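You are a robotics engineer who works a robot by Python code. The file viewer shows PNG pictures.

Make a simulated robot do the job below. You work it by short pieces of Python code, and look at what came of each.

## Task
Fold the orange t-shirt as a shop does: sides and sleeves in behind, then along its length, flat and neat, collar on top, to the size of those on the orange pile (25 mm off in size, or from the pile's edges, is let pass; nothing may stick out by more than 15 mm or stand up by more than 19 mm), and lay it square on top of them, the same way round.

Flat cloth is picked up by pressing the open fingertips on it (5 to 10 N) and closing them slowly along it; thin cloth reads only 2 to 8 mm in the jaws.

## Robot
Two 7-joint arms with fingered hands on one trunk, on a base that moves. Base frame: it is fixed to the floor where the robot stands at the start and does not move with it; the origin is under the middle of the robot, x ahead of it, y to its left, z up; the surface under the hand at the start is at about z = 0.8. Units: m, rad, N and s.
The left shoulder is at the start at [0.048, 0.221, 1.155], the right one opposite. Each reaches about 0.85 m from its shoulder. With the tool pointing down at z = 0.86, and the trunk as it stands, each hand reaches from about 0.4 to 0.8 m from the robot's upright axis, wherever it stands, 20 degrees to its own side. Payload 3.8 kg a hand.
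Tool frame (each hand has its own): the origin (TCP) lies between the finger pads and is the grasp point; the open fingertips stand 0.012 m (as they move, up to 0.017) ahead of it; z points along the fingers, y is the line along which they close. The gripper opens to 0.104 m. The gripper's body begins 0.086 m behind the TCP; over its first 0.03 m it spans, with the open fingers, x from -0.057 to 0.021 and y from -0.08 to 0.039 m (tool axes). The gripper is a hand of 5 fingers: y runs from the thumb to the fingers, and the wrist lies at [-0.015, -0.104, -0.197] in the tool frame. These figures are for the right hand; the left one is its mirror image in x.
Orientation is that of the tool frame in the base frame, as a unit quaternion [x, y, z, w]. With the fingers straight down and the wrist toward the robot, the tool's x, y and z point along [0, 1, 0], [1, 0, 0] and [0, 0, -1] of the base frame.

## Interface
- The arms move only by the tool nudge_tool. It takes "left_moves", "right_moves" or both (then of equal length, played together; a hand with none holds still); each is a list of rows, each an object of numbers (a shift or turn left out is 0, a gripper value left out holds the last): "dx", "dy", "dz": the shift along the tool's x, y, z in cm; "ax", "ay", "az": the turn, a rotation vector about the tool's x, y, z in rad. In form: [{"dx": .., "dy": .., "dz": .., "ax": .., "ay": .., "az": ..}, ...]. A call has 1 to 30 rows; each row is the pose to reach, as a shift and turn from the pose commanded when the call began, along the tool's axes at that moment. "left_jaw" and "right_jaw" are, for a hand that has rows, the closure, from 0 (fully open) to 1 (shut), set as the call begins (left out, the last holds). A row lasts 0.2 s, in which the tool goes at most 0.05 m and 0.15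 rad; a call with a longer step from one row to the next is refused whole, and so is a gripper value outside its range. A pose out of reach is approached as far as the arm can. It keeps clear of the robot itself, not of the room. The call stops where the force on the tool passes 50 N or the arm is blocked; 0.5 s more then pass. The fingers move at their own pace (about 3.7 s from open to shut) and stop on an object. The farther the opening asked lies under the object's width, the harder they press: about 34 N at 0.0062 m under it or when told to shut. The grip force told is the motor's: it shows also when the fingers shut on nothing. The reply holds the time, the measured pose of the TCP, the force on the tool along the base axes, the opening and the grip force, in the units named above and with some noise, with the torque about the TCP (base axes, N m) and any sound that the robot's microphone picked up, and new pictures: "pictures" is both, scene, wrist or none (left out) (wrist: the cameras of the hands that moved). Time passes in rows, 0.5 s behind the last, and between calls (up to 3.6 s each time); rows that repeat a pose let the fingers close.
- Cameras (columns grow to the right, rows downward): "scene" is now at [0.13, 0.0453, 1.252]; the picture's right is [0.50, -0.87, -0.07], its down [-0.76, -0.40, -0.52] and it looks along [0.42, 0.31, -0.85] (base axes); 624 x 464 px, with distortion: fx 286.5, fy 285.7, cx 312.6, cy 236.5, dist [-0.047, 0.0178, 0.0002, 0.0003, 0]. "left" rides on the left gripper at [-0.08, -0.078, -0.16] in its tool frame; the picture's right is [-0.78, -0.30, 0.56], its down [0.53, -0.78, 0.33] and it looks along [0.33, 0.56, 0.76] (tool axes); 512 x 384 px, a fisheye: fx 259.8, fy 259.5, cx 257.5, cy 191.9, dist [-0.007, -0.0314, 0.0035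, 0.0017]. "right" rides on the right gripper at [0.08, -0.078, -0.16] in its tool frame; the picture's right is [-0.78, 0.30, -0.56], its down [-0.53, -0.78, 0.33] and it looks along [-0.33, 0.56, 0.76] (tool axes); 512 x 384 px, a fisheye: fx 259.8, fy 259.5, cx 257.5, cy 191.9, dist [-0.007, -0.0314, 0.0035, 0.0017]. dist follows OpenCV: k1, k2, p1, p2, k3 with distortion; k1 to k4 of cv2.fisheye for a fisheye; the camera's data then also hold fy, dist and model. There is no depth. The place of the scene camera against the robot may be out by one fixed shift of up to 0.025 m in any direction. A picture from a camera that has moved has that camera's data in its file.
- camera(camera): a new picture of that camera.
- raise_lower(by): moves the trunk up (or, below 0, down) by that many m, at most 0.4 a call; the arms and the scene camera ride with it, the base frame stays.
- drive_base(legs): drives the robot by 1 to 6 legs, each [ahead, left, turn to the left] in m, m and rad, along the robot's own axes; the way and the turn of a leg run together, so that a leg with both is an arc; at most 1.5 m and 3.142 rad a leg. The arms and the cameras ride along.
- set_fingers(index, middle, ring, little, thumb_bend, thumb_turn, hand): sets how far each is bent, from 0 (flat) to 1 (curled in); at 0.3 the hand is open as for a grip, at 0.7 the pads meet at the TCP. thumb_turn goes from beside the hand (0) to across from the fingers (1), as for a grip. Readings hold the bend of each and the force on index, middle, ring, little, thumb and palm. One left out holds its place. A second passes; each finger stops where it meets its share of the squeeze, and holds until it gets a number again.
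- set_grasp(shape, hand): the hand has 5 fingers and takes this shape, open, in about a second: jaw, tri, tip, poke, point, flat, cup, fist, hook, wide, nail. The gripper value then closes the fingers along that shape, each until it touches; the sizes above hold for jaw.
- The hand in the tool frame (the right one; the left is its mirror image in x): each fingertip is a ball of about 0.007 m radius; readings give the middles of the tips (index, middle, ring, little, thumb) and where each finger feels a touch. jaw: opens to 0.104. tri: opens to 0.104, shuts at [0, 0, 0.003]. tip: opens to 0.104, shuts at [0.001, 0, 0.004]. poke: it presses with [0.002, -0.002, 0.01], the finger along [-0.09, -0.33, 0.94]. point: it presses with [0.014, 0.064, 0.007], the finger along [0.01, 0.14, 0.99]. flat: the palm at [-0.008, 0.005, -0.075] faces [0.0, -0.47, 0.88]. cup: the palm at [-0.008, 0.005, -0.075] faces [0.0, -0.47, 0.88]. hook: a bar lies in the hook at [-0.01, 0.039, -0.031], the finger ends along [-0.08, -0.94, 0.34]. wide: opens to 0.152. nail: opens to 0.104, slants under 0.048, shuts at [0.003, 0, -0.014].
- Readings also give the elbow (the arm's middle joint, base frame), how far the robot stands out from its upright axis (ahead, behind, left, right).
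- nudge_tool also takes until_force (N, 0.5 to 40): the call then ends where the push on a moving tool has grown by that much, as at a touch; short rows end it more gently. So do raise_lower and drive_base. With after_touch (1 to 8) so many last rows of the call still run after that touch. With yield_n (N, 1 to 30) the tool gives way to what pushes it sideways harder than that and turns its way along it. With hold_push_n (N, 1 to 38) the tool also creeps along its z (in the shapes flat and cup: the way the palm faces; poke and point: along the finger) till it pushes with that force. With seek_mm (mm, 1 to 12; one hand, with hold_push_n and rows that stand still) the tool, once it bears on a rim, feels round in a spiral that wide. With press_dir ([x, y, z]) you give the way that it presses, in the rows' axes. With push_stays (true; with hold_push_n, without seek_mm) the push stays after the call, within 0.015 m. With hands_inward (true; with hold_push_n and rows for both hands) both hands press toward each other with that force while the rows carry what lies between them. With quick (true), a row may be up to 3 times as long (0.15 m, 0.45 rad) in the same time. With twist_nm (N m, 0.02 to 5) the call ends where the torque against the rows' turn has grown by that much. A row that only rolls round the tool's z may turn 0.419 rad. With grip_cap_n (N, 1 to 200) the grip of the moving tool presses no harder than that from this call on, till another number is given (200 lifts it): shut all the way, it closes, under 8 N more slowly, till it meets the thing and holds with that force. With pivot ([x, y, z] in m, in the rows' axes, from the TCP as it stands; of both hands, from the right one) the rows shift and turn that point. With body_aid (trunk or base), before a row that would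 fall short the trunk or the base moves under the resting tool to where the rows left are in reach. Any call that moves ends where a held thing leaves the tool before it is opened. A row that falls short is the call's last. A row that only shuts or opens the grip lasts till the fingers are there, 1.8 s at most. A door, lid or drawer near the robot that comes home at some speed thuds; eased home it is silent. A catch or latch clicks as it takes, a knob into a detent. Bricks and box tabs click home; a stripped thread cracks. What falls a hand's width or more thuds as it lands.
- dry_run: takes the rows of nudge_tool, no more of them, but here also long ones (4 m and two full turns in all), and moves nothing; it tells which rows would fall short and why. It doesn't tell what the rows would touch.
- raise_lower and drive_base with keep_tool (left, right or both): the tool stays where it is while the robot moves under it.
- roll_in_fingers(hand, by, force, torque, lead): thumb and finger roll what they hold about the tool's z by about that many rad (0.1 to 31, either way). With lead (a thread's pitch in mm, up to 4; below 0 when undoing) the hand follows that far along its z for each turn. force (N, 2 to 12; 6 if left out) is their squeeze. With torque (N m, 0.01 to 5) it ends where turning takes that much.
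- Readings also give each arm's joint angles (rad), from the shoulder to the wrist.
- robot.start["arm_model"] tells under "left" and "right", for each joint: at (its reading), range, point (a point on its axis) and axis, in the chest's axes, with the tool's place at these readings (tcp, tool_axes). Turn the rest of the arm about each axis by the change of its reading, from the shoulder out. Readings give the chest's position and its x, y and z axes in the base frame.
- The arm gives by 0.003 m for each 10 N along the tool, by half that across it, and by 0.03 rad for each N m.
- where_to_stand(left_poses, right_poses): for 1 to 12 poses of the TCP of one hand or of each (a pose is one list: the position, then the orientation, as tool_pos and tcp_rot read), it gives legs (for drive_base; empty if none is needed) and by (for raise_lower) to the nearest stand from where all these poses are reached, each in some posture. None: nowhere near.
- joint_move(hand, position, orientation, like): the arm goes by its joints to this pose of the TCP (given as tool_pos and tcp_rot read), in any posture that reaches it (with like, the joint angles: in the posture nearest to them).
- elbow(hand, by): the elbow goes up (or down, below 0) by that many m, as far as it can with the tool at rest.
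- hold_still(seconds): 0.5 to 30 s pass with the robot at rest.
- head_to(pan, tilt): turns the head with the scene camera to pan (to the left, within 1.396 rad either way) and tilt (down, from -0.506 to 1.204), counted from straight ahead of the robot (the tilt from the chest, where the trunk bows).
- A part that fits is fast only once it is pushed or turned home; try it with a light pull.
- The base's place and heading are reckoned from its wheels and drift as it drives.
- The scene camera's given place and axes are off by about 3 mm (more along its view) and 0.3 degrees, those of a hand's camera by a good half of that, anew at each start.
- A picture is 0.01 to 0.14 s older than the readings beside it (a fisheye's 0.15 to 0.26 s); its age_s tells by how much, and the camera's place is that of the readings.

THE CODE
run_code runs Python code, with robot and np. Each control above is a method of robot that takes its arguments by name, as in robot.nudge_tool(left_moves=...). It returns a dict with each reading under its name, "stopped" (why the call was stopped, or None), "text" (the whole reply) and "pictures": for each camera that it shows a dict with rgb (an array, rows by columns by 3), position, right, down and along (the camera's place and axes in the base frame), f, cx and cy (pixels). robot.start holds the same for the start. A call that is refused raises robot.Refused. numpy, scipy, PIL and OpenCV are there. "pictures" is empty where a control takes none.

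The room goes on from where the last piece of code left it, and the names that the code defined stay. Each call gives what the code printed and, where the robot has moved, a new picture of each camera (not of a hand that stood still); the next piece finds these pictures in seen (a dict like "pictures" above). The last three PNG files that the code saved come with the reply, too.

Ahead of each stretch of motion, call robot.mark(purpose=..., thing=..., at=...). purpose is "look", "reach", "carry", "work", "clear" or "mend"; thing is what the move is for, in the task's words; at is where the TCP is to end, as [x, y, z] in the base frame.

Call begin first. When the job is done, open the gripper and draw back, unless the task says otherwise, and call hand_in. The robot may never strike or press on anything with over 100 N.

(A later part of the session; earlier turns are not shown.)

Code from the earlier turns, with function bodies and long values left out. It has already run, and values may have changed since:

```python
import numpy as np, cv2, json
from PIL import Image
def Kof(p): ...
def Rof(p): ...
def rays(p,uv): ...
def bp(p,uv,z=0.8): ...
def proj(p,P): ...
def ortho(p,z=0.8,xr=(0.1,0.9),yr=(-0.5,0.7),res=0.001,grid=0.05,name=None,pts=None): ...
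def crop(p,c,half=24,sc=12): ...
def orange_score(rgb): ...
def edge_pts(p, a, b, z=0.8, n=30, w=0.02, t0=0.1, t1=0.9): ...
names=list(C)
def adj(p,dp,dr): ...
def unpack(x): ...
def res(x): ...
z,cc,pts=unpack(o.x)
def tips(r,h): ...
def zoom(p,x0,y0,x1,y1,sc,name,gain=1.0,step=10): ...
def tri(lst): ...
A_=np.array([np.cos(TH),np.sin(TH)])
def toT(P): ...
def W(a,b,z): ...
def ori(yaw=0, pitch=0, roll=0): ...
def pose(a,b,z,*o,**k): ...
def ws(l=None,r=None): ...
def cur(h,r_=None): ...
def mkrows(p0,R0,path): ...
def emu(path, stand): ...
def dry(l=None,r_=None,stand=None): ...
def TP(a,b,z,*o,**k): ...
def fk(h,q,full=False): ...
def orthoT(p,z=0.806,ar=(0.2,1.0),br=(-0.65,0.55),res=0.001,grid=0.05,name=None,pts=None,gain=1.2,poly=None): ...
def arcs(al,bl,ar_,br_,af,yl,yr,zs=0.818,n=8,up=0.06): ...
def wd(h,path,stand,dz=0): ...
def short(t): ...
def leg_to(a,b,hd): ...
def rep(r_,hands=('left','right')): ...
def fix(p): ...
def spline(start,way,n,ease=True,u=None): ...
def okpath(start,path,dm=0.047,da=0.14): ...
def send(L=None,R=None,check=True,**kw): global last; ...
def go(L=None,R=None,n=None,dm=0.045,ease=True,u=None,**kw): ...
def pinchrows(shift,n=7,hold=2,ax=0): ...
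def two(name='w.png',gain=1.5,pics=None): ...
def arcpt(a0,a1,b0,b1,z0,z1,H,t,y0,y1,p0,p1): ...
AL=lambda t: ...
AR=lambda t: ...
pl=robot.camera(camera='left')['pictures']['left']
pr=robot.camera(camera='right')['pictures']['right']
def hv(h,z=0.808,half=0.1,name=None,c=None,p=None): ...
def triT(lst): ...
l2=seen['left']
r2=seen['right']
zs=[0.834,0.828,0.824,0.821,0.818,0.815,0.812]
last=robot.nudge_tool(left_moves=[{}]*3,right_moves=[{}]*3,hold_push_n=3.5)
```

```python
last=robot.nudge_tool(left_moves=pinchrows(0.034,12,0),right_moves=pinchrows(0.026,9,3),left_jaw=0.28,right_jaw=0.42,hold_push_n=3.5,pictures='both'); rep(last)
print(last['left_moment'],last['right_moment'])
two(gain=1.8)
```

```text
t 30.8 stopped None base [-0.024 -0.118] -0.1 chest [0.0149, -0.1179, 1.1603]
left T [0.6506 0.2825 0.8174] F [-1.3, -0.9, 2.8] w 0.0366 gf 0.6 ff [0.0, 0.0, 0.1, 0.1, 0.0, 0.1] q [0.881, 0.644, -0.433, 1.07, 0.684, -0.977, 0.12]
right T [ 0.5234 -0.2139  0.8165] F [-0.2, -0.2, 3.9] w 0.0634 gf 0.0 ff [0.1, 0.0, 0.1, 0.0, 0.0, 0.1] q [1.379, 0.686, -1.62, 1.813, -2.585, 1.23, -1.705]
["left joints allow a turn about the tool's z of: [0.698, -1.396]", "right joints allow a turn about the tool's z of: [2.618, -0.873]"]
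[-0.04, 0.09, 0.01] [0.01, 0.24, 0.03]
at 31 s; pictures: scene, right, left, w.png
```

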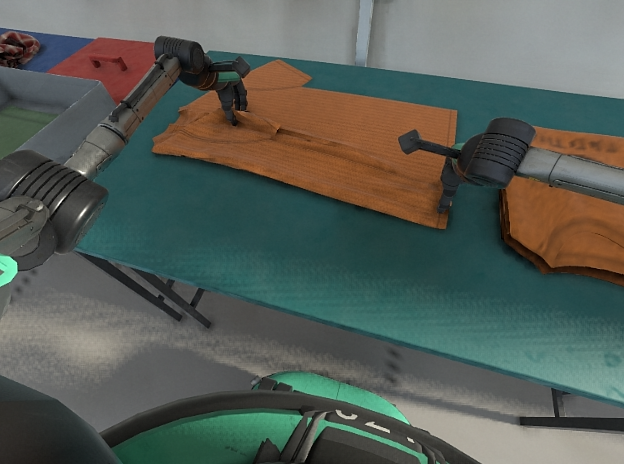

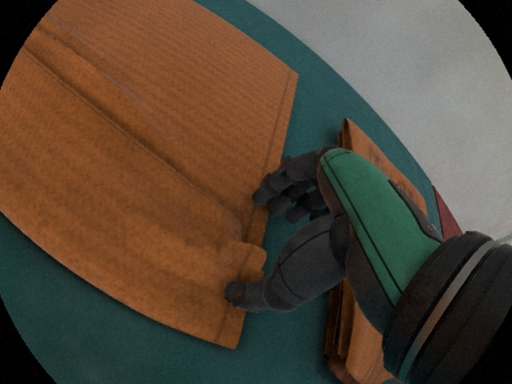

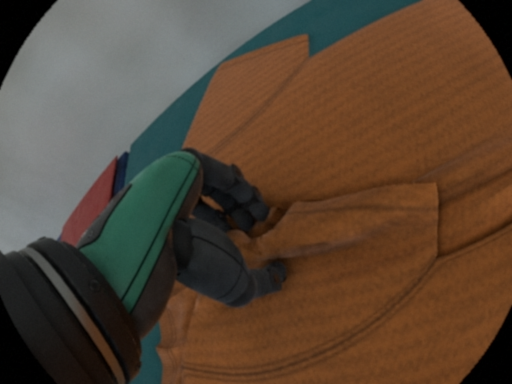

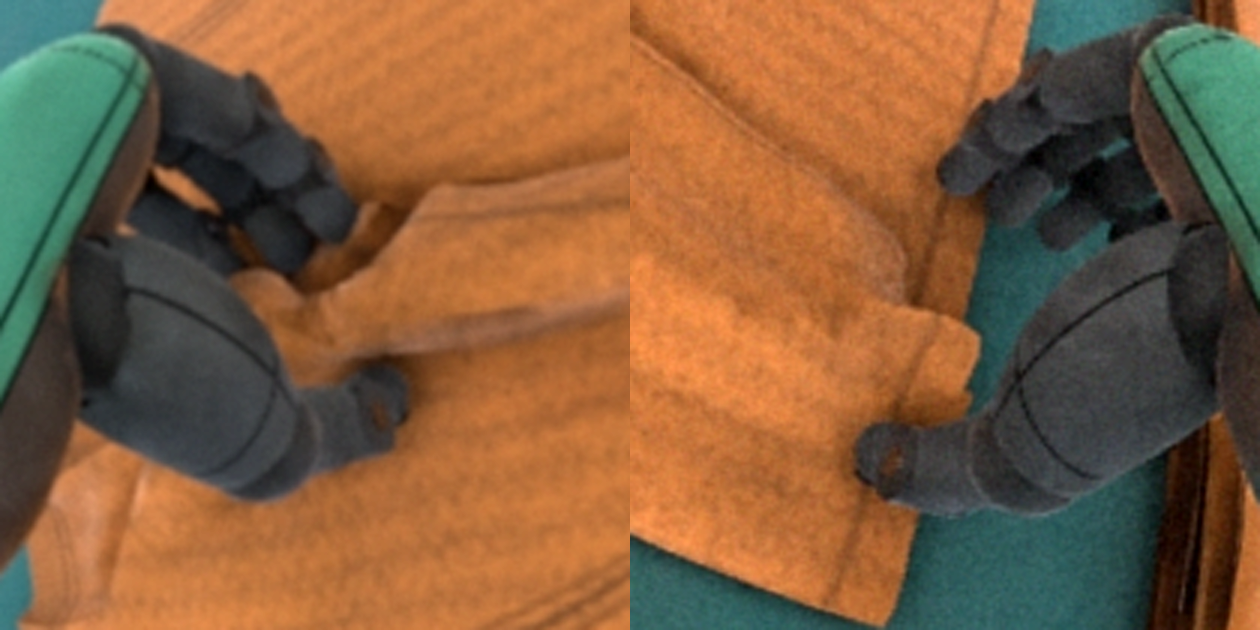

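```python
print(last['text'])
zoom(seen['scene'],120,50,480,250,3.5,'z1.png',1.3,20)
orthoT(fix(seen['scene']),z=0.808,name='o2.png',poly=[toT(pts[n])-[0.004,0] for n in names]);
```

```text
clock: 30.8
left_tool_pos: [0.5507, 0.4471, 0.8174]
left_tcp_rot: [0.567, 0.823, 0.021, 0.016]
left_contact_force: [-1.3, -0.9, 2.8]
left_moment: [-0.04, 0.09, 0.01]
left_gripper_width: 0.0366
left_gripper_force: 0.6
left_shape: jaw
left_bend: [0.57, 0.57, 0.61, 0.61, 0.56, 1.0]
left_finger forces: [0.0, 0.0, 0.1, 0.1, 0.0, 0.1]
left_fingertips: [[-0.0059, 0.0251, 0.0028], [0.0106, 0.0239, 0.0039], [0.0281, 0.0206, -0.0002], [0.0414, 0.022, -0.0127], [-0.0002, -0.0261, 0.0036]]
left_joint angles: [0.881, 0.644, -0.433, 1.07, 0.684, -0.977, 0.12]
left_elbow: [0.1268, 0.3149, 0.997]
right_tool_pos: [0.5616, -0.0653, 0.8165]
right_tcp_rot: [0.639, 0.769, 0.019, 0.02]
right_contact_force: [-0.2, -0.2, 3.9]
right_moment: [0.01, 0.24, 0.03]
right_gripper_width: 0.0634
right_gripper_force: 0.0
right_shape: jaw
right_bend: [0.46, 0.47, 0.47, 0.47, 0.46, 0.99]
right_finger forces: [0.1, 0.0, 0.1, 0.0, 0.0, 0.1]
right_fingertips: [[0.006, 0.038, 0.0052], [-0.0113, 0.0377, 0.0043], [-0.0275, 0.037, -0.0005], [-0.043, 0.0398, -0.0121], [-0.0001, -0.0419, 0.0036]]
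right_joint angles: [1.379, 0.686, -1.62, 1.813, -2.585, 1.23, -1.705]
right_elbow: [0.38, -0.414, 1.0762]
left joints allow a turn about the tool's z of: [0.698, -1.396]
right joints allow a turn about the tool's z of: [2.618, -0.873]
trunk travel left (down, up): [-0.233, 0.224]
robot x, y, heading: [0.0088, -0.1199, 0.27]
stands out: [0.73, 0.35, 0.46, 0.45]
chest position: [0.0149, -0.1179, 1.1603]
chest axes: [[0.9548, 0.2666, -0.1312], [-0.2689, 0.9632, 0.0002], [0.1264, 0.0351, 0.9914]]
head pan, tilt: [0.298, 0.88]
at 31 s; pictures: z1.png, o2.png
```

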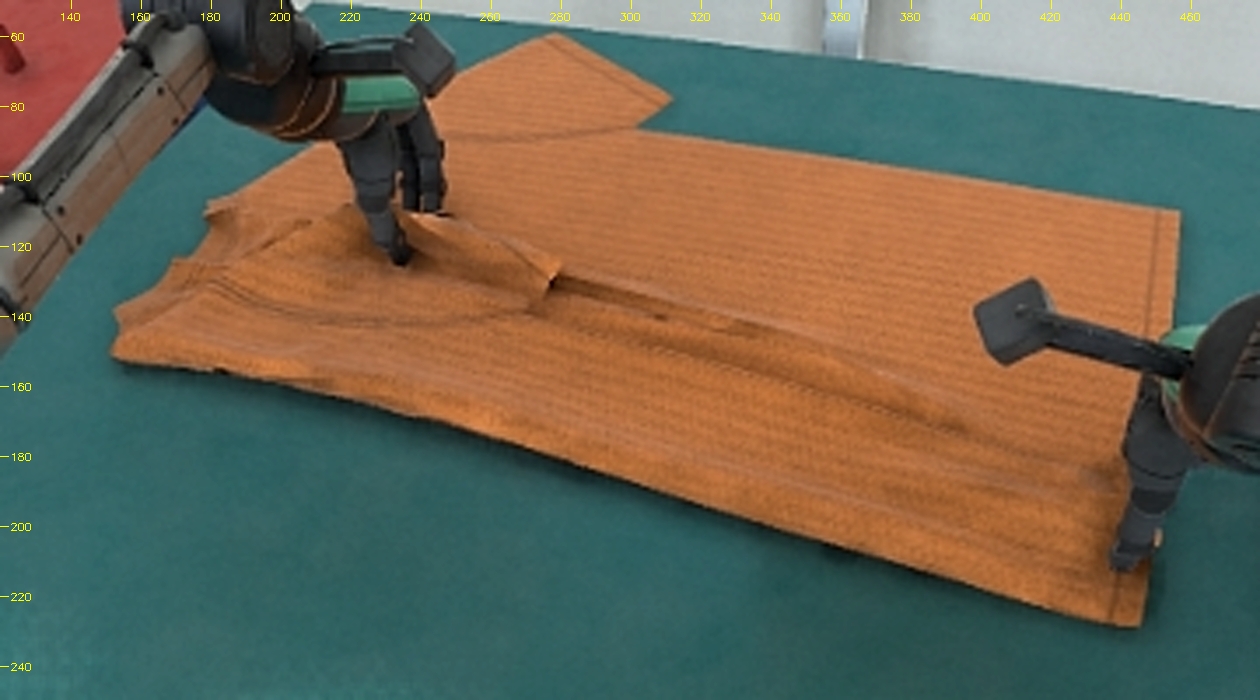

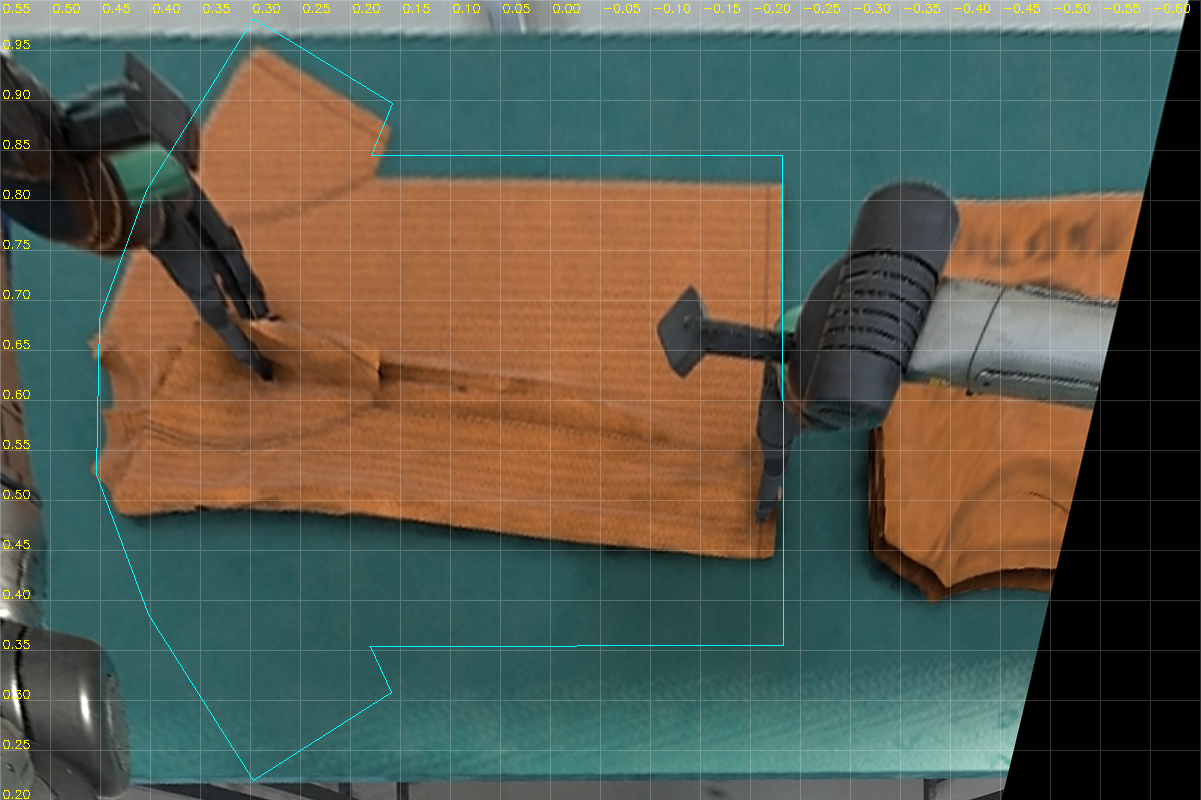

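```python
robot.mark(purpose="mend",thing="ridge in the orange t-shirt",at=list(W(0.548,0.335,0.817)))
L=[TP(0.6506,0.2825,0.826,5,3),TP(0.649,0.283,0.842,5,3),TP(0.638,0.289,0.86,4,4),TP(0.612,0.302,0.868,3,4),TP(0.58,0.319,0.864,1,5),TP(0.556,0.331,0.85,0,5),TP(0.548,0.335,0.834,0,5)]
send(L,None,left_jaw=0.648,pictures='both')
two(gain=1.8)
zoom(last['pictures']['scene'],120,50,480,250,3.5,'z1.png',1.3,20)
```

```text
t 32.7 stopped None base [-0.024 -0.118] -0.1 chest [0.0156, -0.1172, 1.1601]
left T [0.5489 0.3354 0.8324] F [0.3, 0.3, -0.1] w 0.0373 gf 0.0 ff [0.0, 0.0, 0.0, 0.1, 0.0, 0.0] q [0.419, 0.974, -0.182, 1.515, 0.939, -0.941, 0.066]
["left joints allow a turn about the tool's z of: [1.396, -2.443]"]
at 33 s; pictures: scene, left, w.png, z1.png
```

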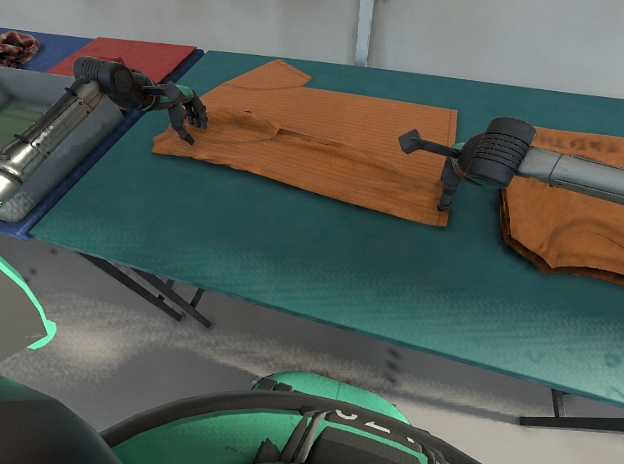

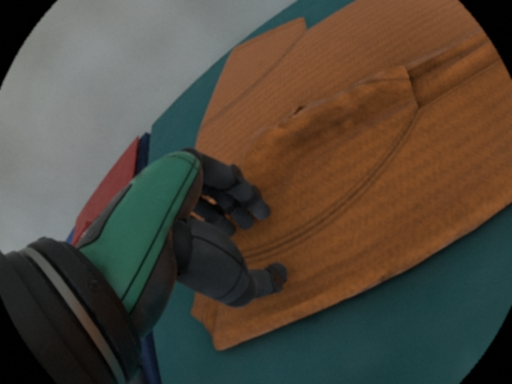

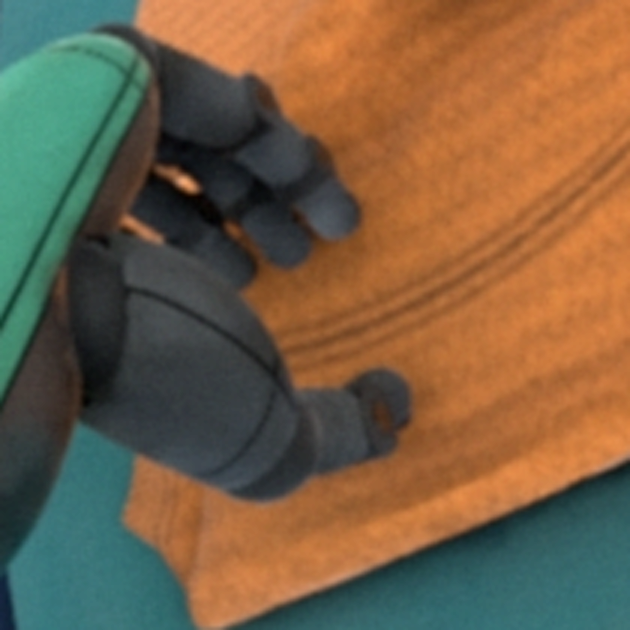

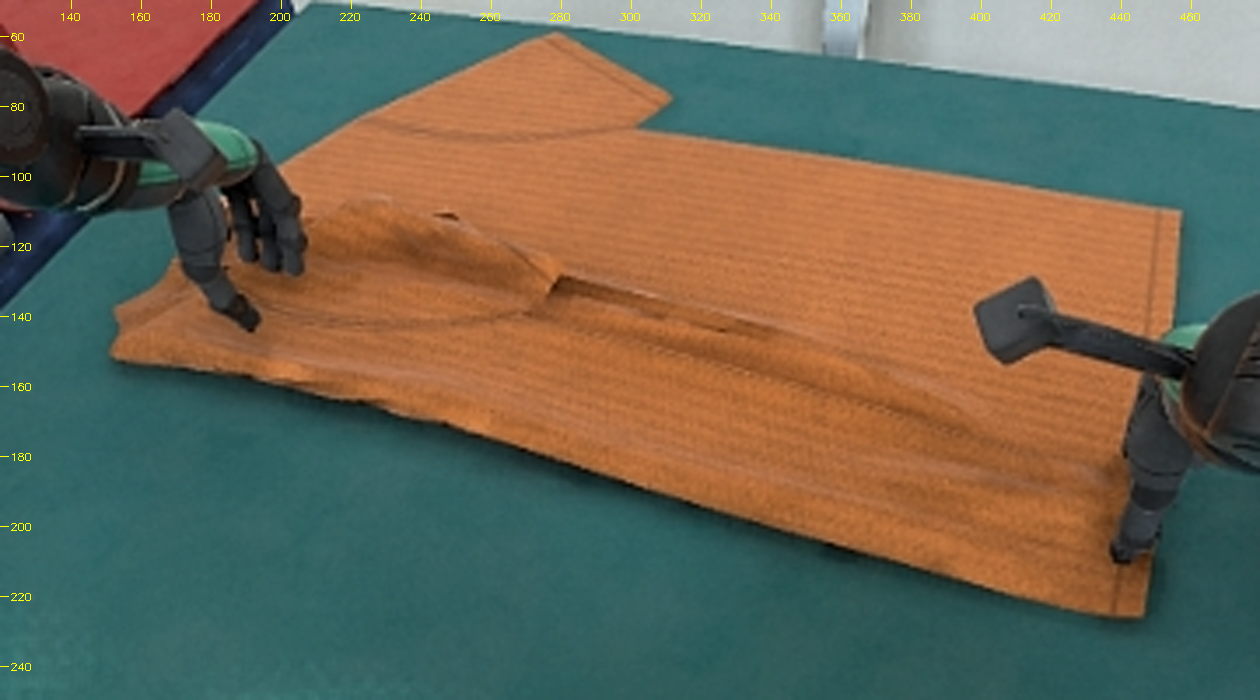

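```python
send([TP(0.548,0.335,z_,0,5) for z_ in (0.826,0.822,0.819,0.816,0.813)],None,until_force=2.5)
robot.mark(purpose="work",thing="orange t-shirt",at=list(W(0.45,0.335,0.817)))
pl0,Rl0=cur('left');pr0,Rr0=cur('right')
dl=[0,0,0,0.004,0.011,0.02,0.03,0.04,0.05,0.06,0.07,0.08,0.088,0.094,0.096]
dr=[0,0,0,0,0,0,0,0.003,0.011,0.021,0.031,0.041,0.049,0.055,0.057]
a3=np.r_[A_,0]
send([(pl0-a3*d,Rl0) for d in dl],[(pr0-a3*d,Rr0) for d in dr],hold_push_n=5,pictures='both')
def look(p=None,box=(100,50,500,290),z=0.808,**k):
    p=p or robot.camera(camera='scene')['pictures']['scene']
    zoom(p,*box,1250/(box[2]-box[0]),'z1.png',1.3,20)
    orthoT(fix(p),z=z,name='o2.png',**k); return p
look();
```

```text
t 34.4 stopped stopped in row 5 (left hand): the force on the tool changed by as much as was asked; the commanded pose now lies on the row's line, as far along as the tool got base [-0.024 -0.118] -0.1 chest [0.0155, -0.1177, 1.1601]
left T [0.5477 0.3349 0.8192] F [-0.1, 0.3, 2.1] w 0.035 gf 0.1 ff [0.0, 0.1, 0.0, 0.1, 0.0, 0.0] q [0.412, 0.96, -0.187, 1.489, 0.944, -0.923, 0.052]
["left joints allow a turn about the tool's z of: [1.222, -2.443]", "stopped in row 5 (left hand): the force on the tool changed by as much as was asked; the commanded pose now lies on the row's line, as far along as the tool got"]
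t 37.9 stopped None base [-0.024 -0.118] -0.1 chest [0.0156, -0.1179, 1.1605]
left T [0.4536 0.3349 0.8181] F [3.1, 0.5, 6.6] w 0.0389 gf 3.9 ff [0.1, 0.0, 0.1, 0.1, 0.1, 0.0] q [-0.23, 1.094, 0.248, 1.838, 0.998, -0.827, 0.168]
right T [ 0.468  -0.2137  0.8163] F [3.3, 0.8, 6.4] w 0.0622 gf 0.1 ff [0.0, 0.0, 0.0, 0.0, 0.1, 0.0] q [1.349, 0.764, -1.642, 2.023, -2.655, 1.328, -1.607]
["left joints allow a turn about the tool's z of: [2.967, -3.84]", "right joints allow a turn about the tool's z of: [5.236, -1.047]"]
at 38 s; pictures: scene, right, left, z1.png, o2.png
```

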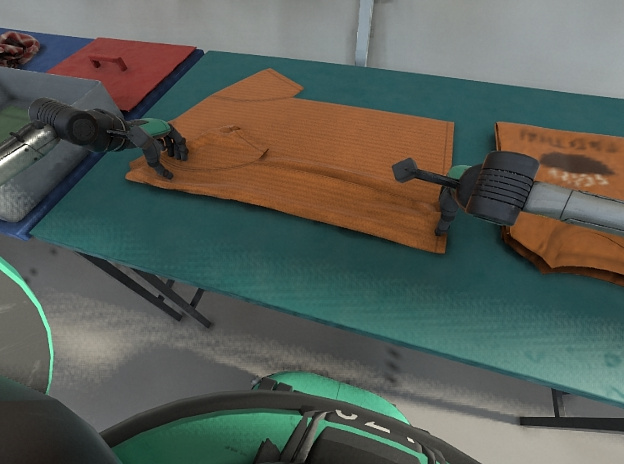

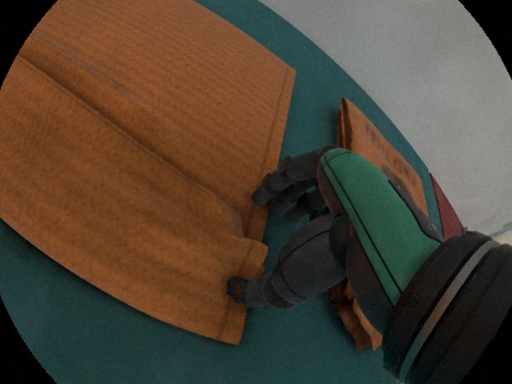

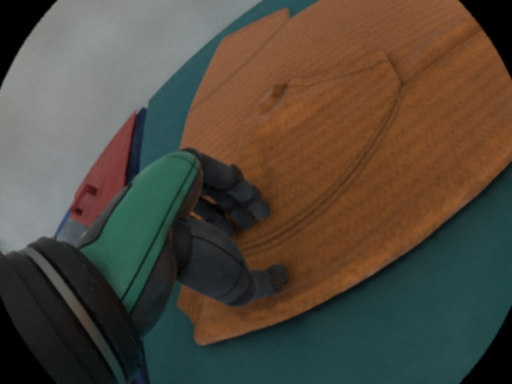

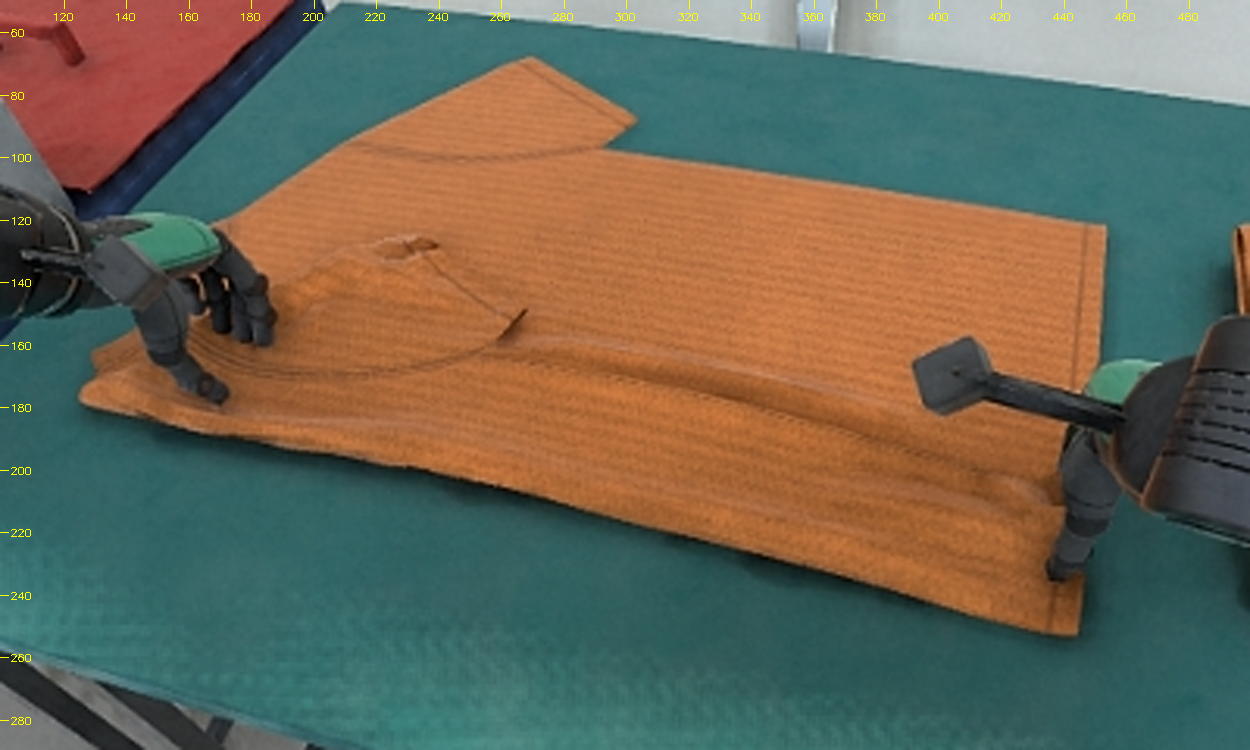

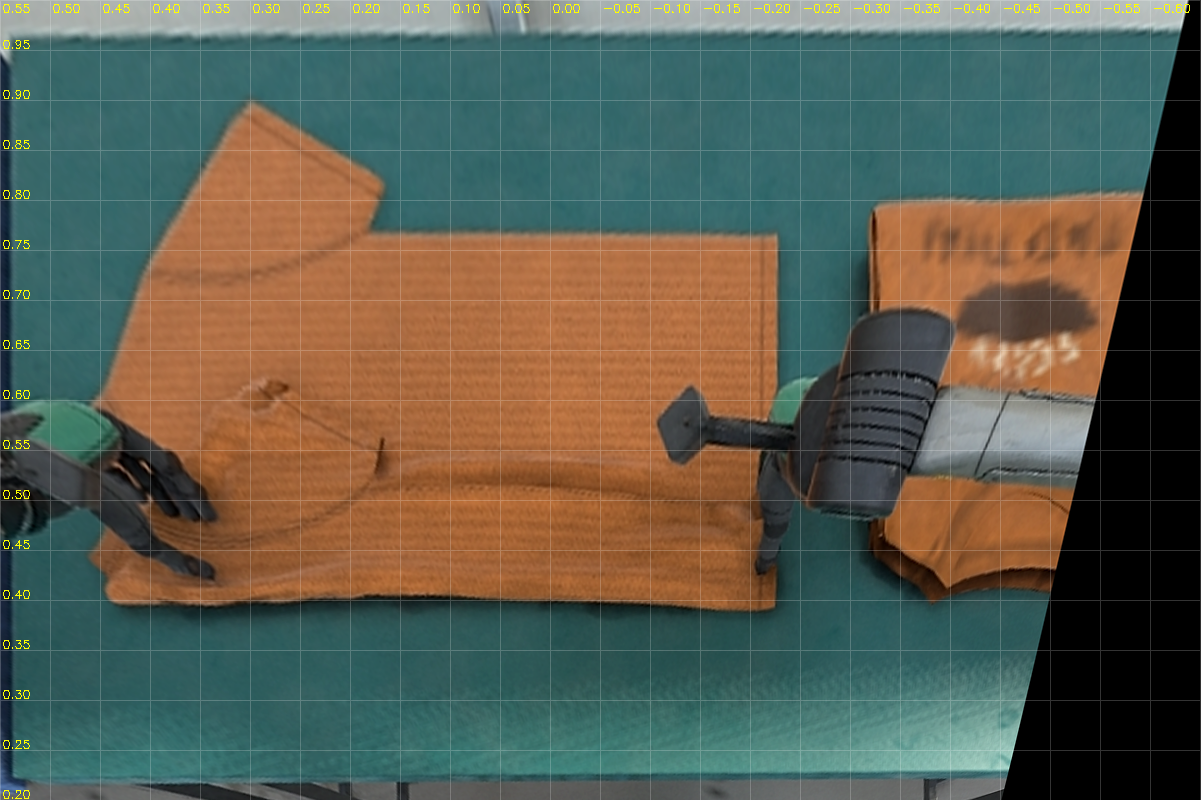

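```python
robot.mark(purpose="mend",thing="ridge in the orange t-shirt",at=list(W(0.465,-0.03,0.818)))
R_=[TP(0.468,-0.2137,0.826,-5,3),TP(0.468,-0.21,0.843,-4,4),TP(0.467,-0.19,0.86,-2,5),TP(0.466,-0.152,0.868,1,6),TP(0.466,-0.11,0.868,4,7),TP(0.465,-0.07,0.862,6,7),TP(0.465,-0.04,0.85,7,7),TP(0.465,-0.03,0.835,8,7)]
send(None,R_,pictures='wrist')
send(None,[TP(0.465,-0.03,z_,8,7) for z_ in (0.828,0.824,0.821,0.818,0.815,0.812)],until_force=2.5)
robot.mark(purpose="work",thing="orange t-shirt",at=list(W(0.375,-0.03,0.818)))
pl0,Rl0=cur('left');pr0,Rr0=cur('right')
dr=[0,0,0.004,0.011,0.02,0.03,0.04,0.05,0.06,0.07,0.08,0.088,0.094,0.096]
dl=[0,0,0,0.001,0.008,0.018,0.028,0.038,0.048,0.058,0.068,0.076,0.082,0.084]
send([(pl0-a3*d,Rl0) for d in dl],[(pr0-a3*d,Rr0) for d in dr],hold_push_n=5,pictures='both')
look(box=(80,60,500,320));
```

```text
t 40.0 stopped None base [-0.024 -0.118] -0.1 chest [0.0158, -0.1179, 1.1605]
right T [ 0.4635 -0.03    0.831 ] F [0.6, -0.3, 0.2] w 0.0619 gf 0.1 ff [0.0, 0.0, 0.0, 0.0, 0.0, 0.1] q [1.377, 0.264, -1.66, 1.754, -2.684, 1.363, -1.632]
["right joints allow a turn about the tool's z of: [1.92, -1.047]"]
t 41.7 stopped stopped in row 6 (right hand): the force on the tool changed by as much as was asked; the commanded pose now lies on the row's line, as far along as the tool got base [-0.024 -0.118] -0.1 chest [0.0156, -0.1177, 1.1604]
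right T [ 0.4654 -0.0305  0.8201] F [0.1, -0.5, 1.7] w 0.0613 gf 0.0 ff [0.1, 0.0, 0.0, 0.0, 0.0, 0.0] q [1.365, 0.26, -1.674, 1.731, -2.697, 1.339, -1.627]
["right joints allow a turn about the tool's z of: [1.92, -1.047]", "stopped in row 6 (right hand): the force on the tool changed by as much as was asked; the commanded pose now lies on the row's line, as far along as the tool got"]
t 44.9 stopped None base [-0.024 -0.118] -0.1 chest [0.0155, -0.1181, 1.1605]
left T [0.3712 0.3342 0.8159] F [3.2, 1.1, 7.0] w 0.018 gf 0.2 ff [0.0, 0.0, 0.0, 0.0, 0.1, 0.0] q [-0.618, 0.866, 0.62, 2.07, 0.995, -0.86, 0.038]
right T [ 0.3719 -0.0292  0.8199] F [3.9, 0.7, 10.3] w 0.064 gf 0.1 ff [0.0, 0.0, 0.1, 0.0, 0.0, 0.1] q [1.323, 0.26, -1.742, 1.993, -2.784, 1.564, -1.454]
["left joints allow a turn about the tool's z of: [3.142, -1.745]", "right joints allow a turn about the tool's z of: [5.411, -1.396]"]
at 45 s; pictures: scene, right, left, z1.png, o2.png
```

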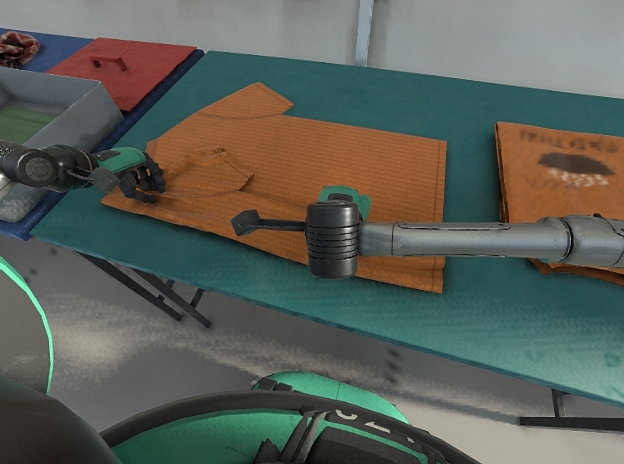

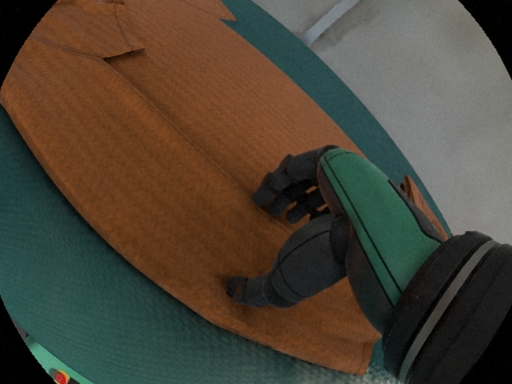

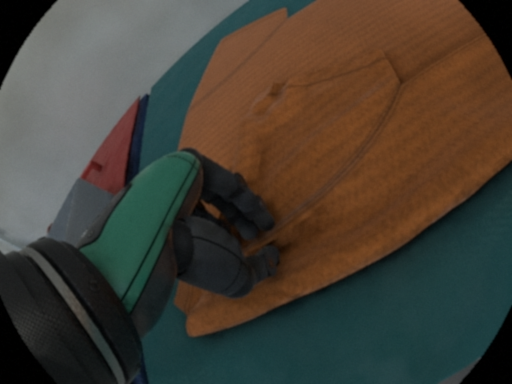

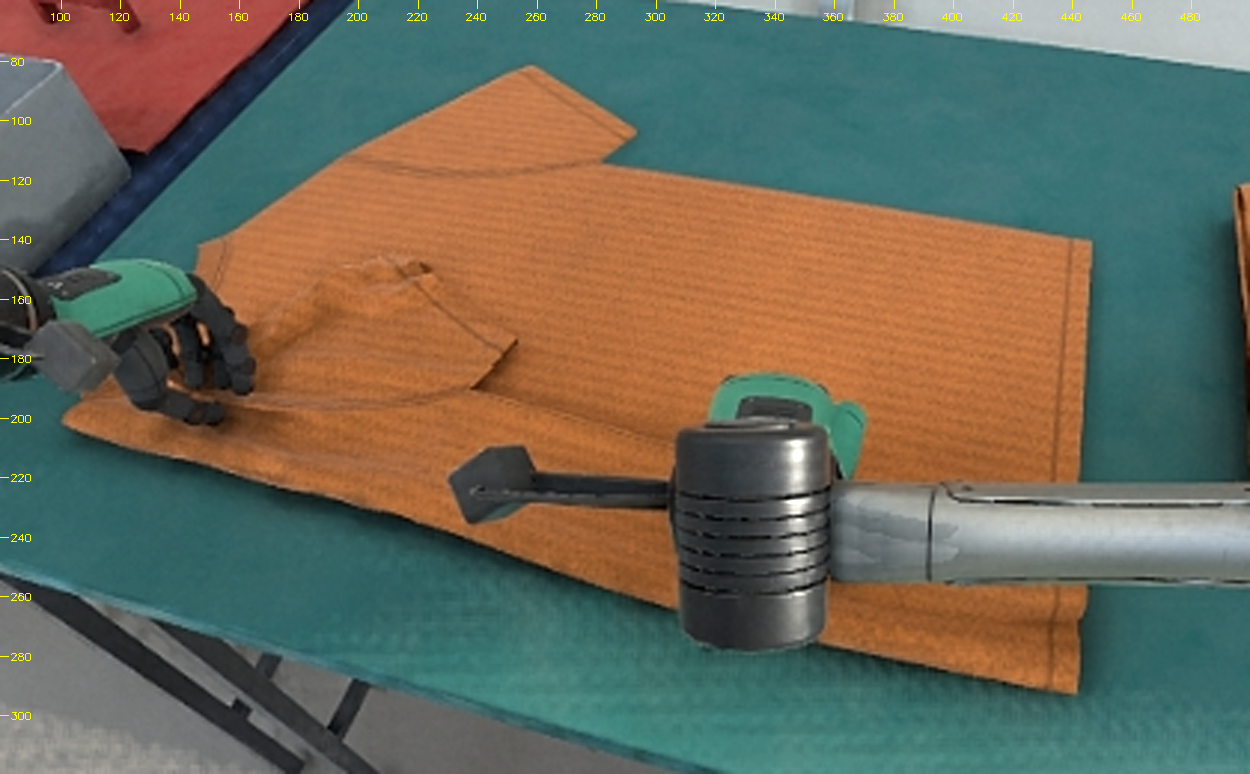

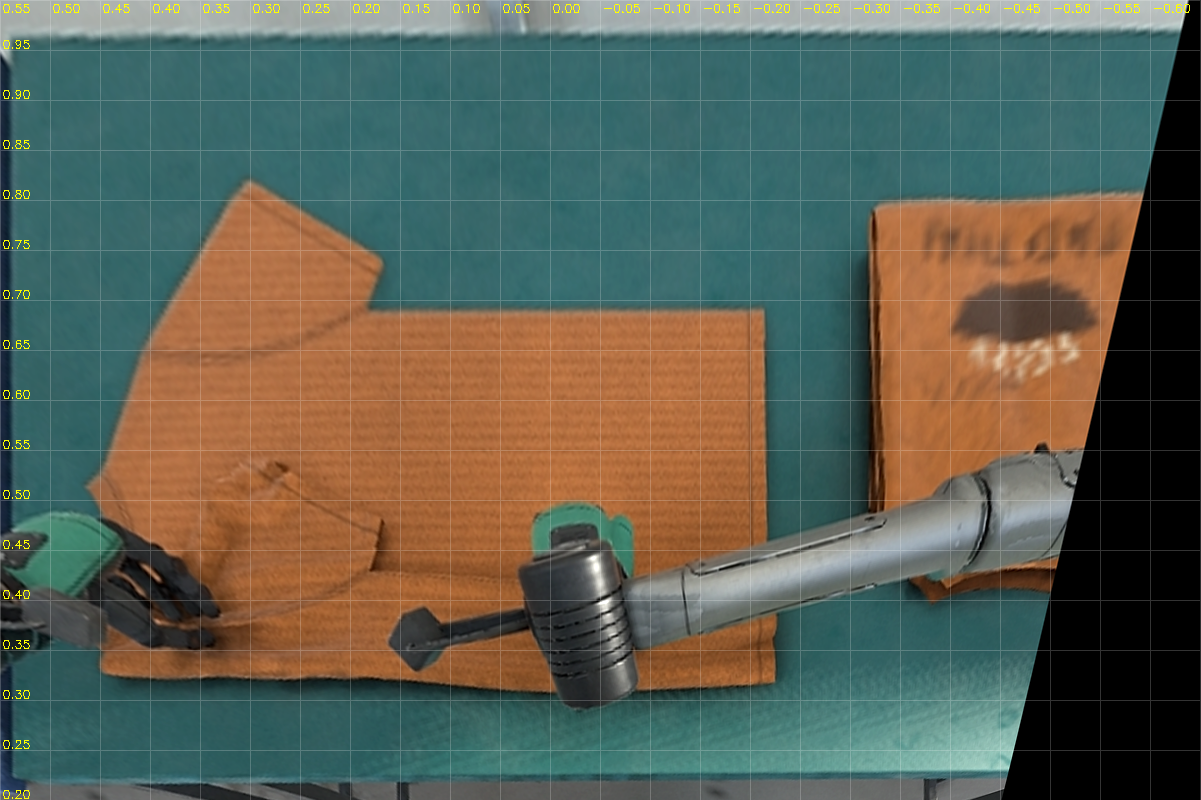

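```python
robot.mark(purpose="reach",thing="far sleeve and hem corner of the orange t-shirt",at=list(W(0.745,0.31,0.93)))
go([TP(0.372,0.334,0.85,0,5),TP(0.42,0.322,0.91,2,4),TP(0.66,0.26,0.94,10,2)],[TP(0.372,-0.03,0.855,8,7),TP(0.40,-0.07,0.91,5,5),TP(0.56,-0.24,0.94,-10,0)],n=14,pictures='both')
p=look(box=(80,60,500,320))
```

```text
t 48.3 stopped None base [-0.024 -0.118] -0.1 chest [0.0152, -0.1169, 1.1604]
left T [0.6595 0.2615 0.9341] F [0.0, 0.2, 0.0] w 0.0358 gf 0.0 ff [0.0, 0.0, 0.1, 0.0, 0.0, 0.1] q [-0.977, 2.409, 0.646, 1.185, 1.744, -0.583, 0.621]
right T [ 0.5585 -0.2385  0.9377] F [0.6, -0.2, 0.1] w 0.06 gf 0.1 ff [0.1, 0.0, 0.0, 0.0, 0.0, 0.0] q [1.637, 0.705, -1.55, 1.756, -2.244, 1.354, -1.848]
["left joints allow a turn about the tool's z of: [0.698, -0.873]", "right joints allow a turn about the tool's z of: [2.094, -0.873]"]
at 48 s; pictures: scene, right, left, z1.png, o2.png
```

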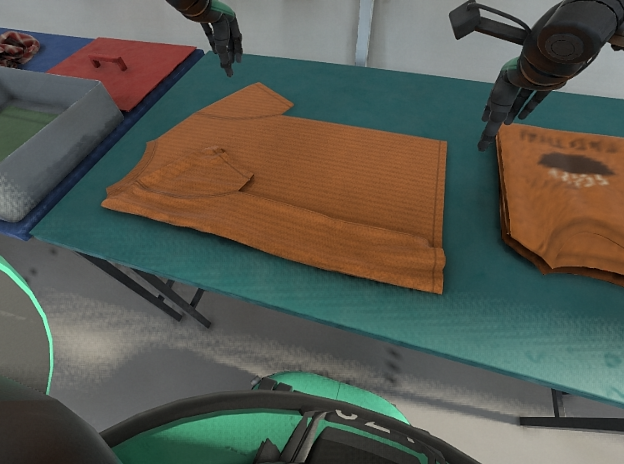

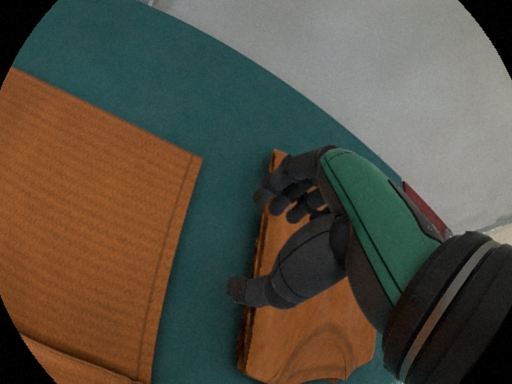

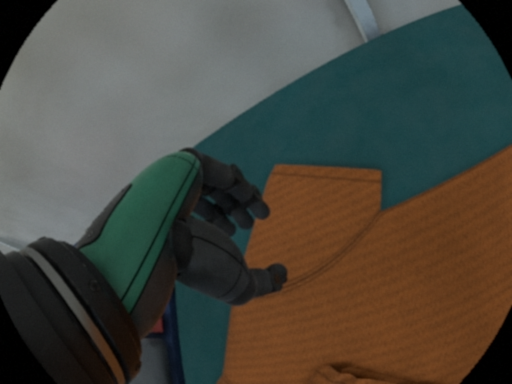

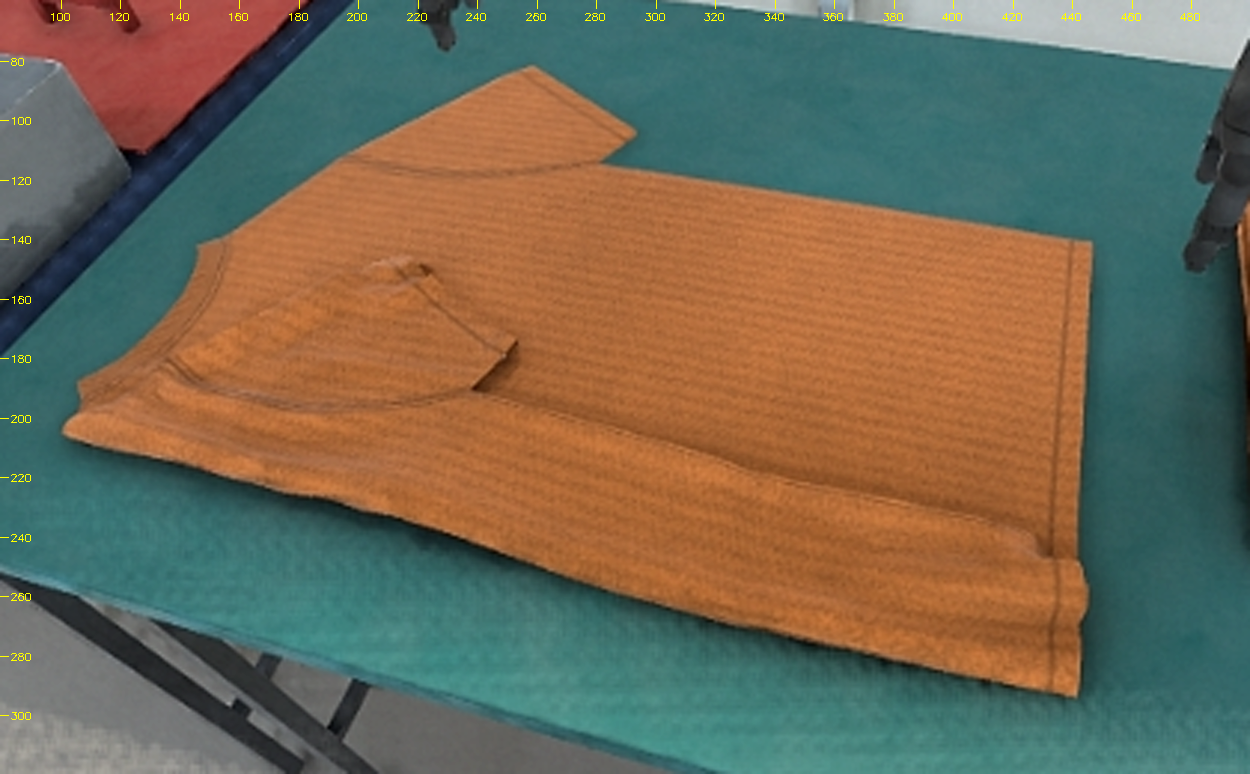

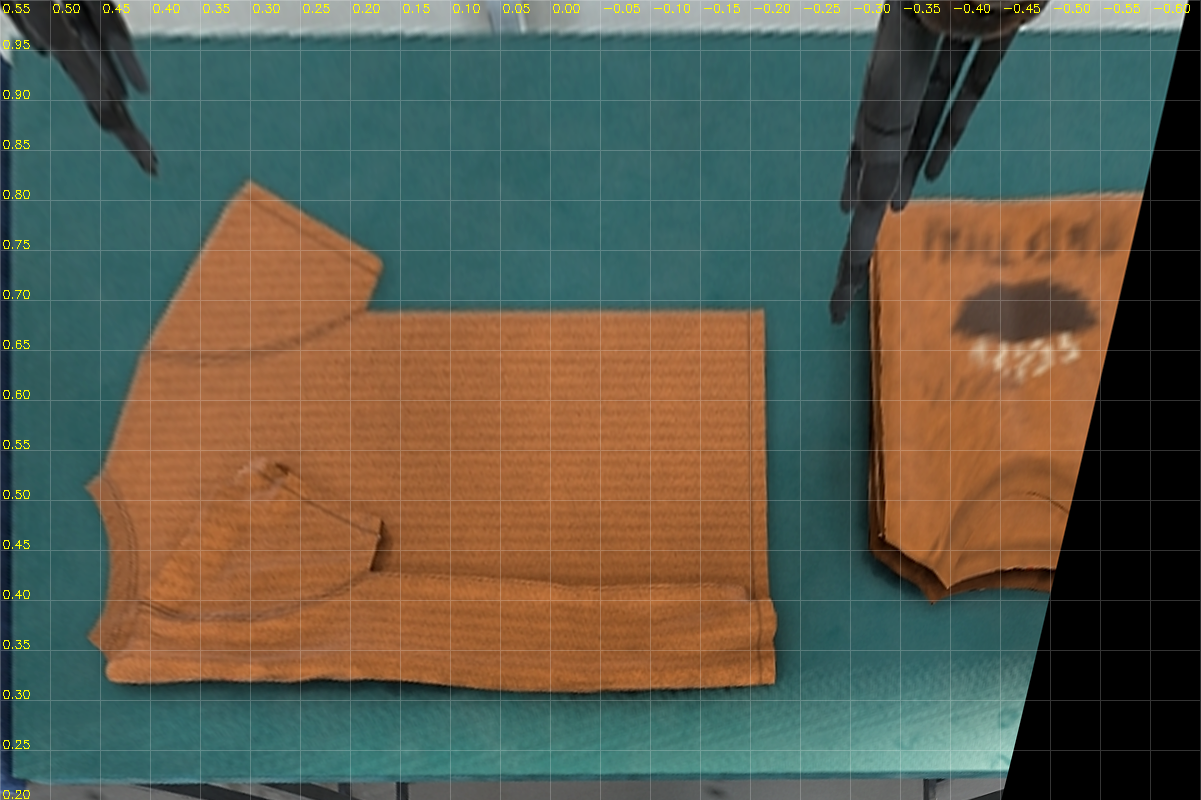

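```python
last=robot.drive_base(legs=[leg_to(0.065,-0.07,0)]); rep(last)
p=look(last['pictures']['scene'],box=(80,80,520,380))
AL=lambda t:arcpt(0.757,0.444,0.285,0.287,0.816,0.834,0.145,t,8,-8,0,12)
AR=lambda t:arcpt(0.641,0.546,-0.190,-0.192,0.814,0.828,0.041,t,-10,8,0,22)
ts=np.linspace(0,1,13)
L=[TP(0.775,0.287,0.86,8),TP(0.775,0.287,0.816,8)]+[AL(t) for t in ts]+[TP(0.36,0.287,0.84,-8,0),TP(0.36,0.287,0.92,-8,0)]
R_=[TP(0.657,-0.192,0.86,-10),TP(0.657,-0.192,0.814,-10)]+[AR(t) for t in ts]+[TP(0.47,-0.19,0.84,0,0),TP(0.47,-0.19,0.92,0,0)]
print(dry(L,R_))
```

```text
t 50.4 stopped None base [ 0.066 -0.07 ] 0.4 chest [0.09, -0.0477, 1.1605]
left T [0.7473 0.3131 0.9342] F [0.1, 0.3, 0.2] w 0.0358 gf 0.0 ff [0.0, 0.0, 0.0, 0.1, 0.0, 0.0] q [-0.977, 2.407, 0.644, 1.187, 1.742, -0.581, 0.623]
right T [ 0.6504 -0.1878  0.9368] F [0.5, -0.3, -0.3] w 0.06 gf 0.0 ff [0.0, 0.1, 0.1, 0.0, 0.0, 0.1] q [1.637, 0.705, -1.55, 1.754, -2.244, 1.353, -1.848]
left hand would fall short: row 1, 2, 3, 17 (row 1: joint 1, 2 at its end (1 is at the shoulder); short by 0.014 m and 0.017 rad; the last pose is in reach with the trunk moved by 0.1 m; with body_aid the robot looks for a place from which the rows are in reach)
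right hand would fall short: row 12, 13, 14, 15, 16 (row 12: joint 5 at its end (1 is at the shoulder); short by 0.008 m and 0.035 rad; another posture of the arm reaches the last pose; with body_aid the robot looks for a place from which the rows are in reach)
left fingertips at the last pose, as now bent (base frame): [[0.295, 0.371, 0.917], [0.293, 0.388, 0.917], [0.291, 0.404, 0.921], [0.291, 0.42, 0.933], [0.243, 0.37, 0.918]]
right fingertips at the last pose, as now bent (base frame): [[0.538, -0.041, 0.916], [0.542, -0.057, 0.916], [0.547, -0.073, 0.92], [0.554, -0.087, 0.932], [0.467, -0.067, 0.917]]
at 50 s; pictures: scene, right, left, z1.png, o2.png
```

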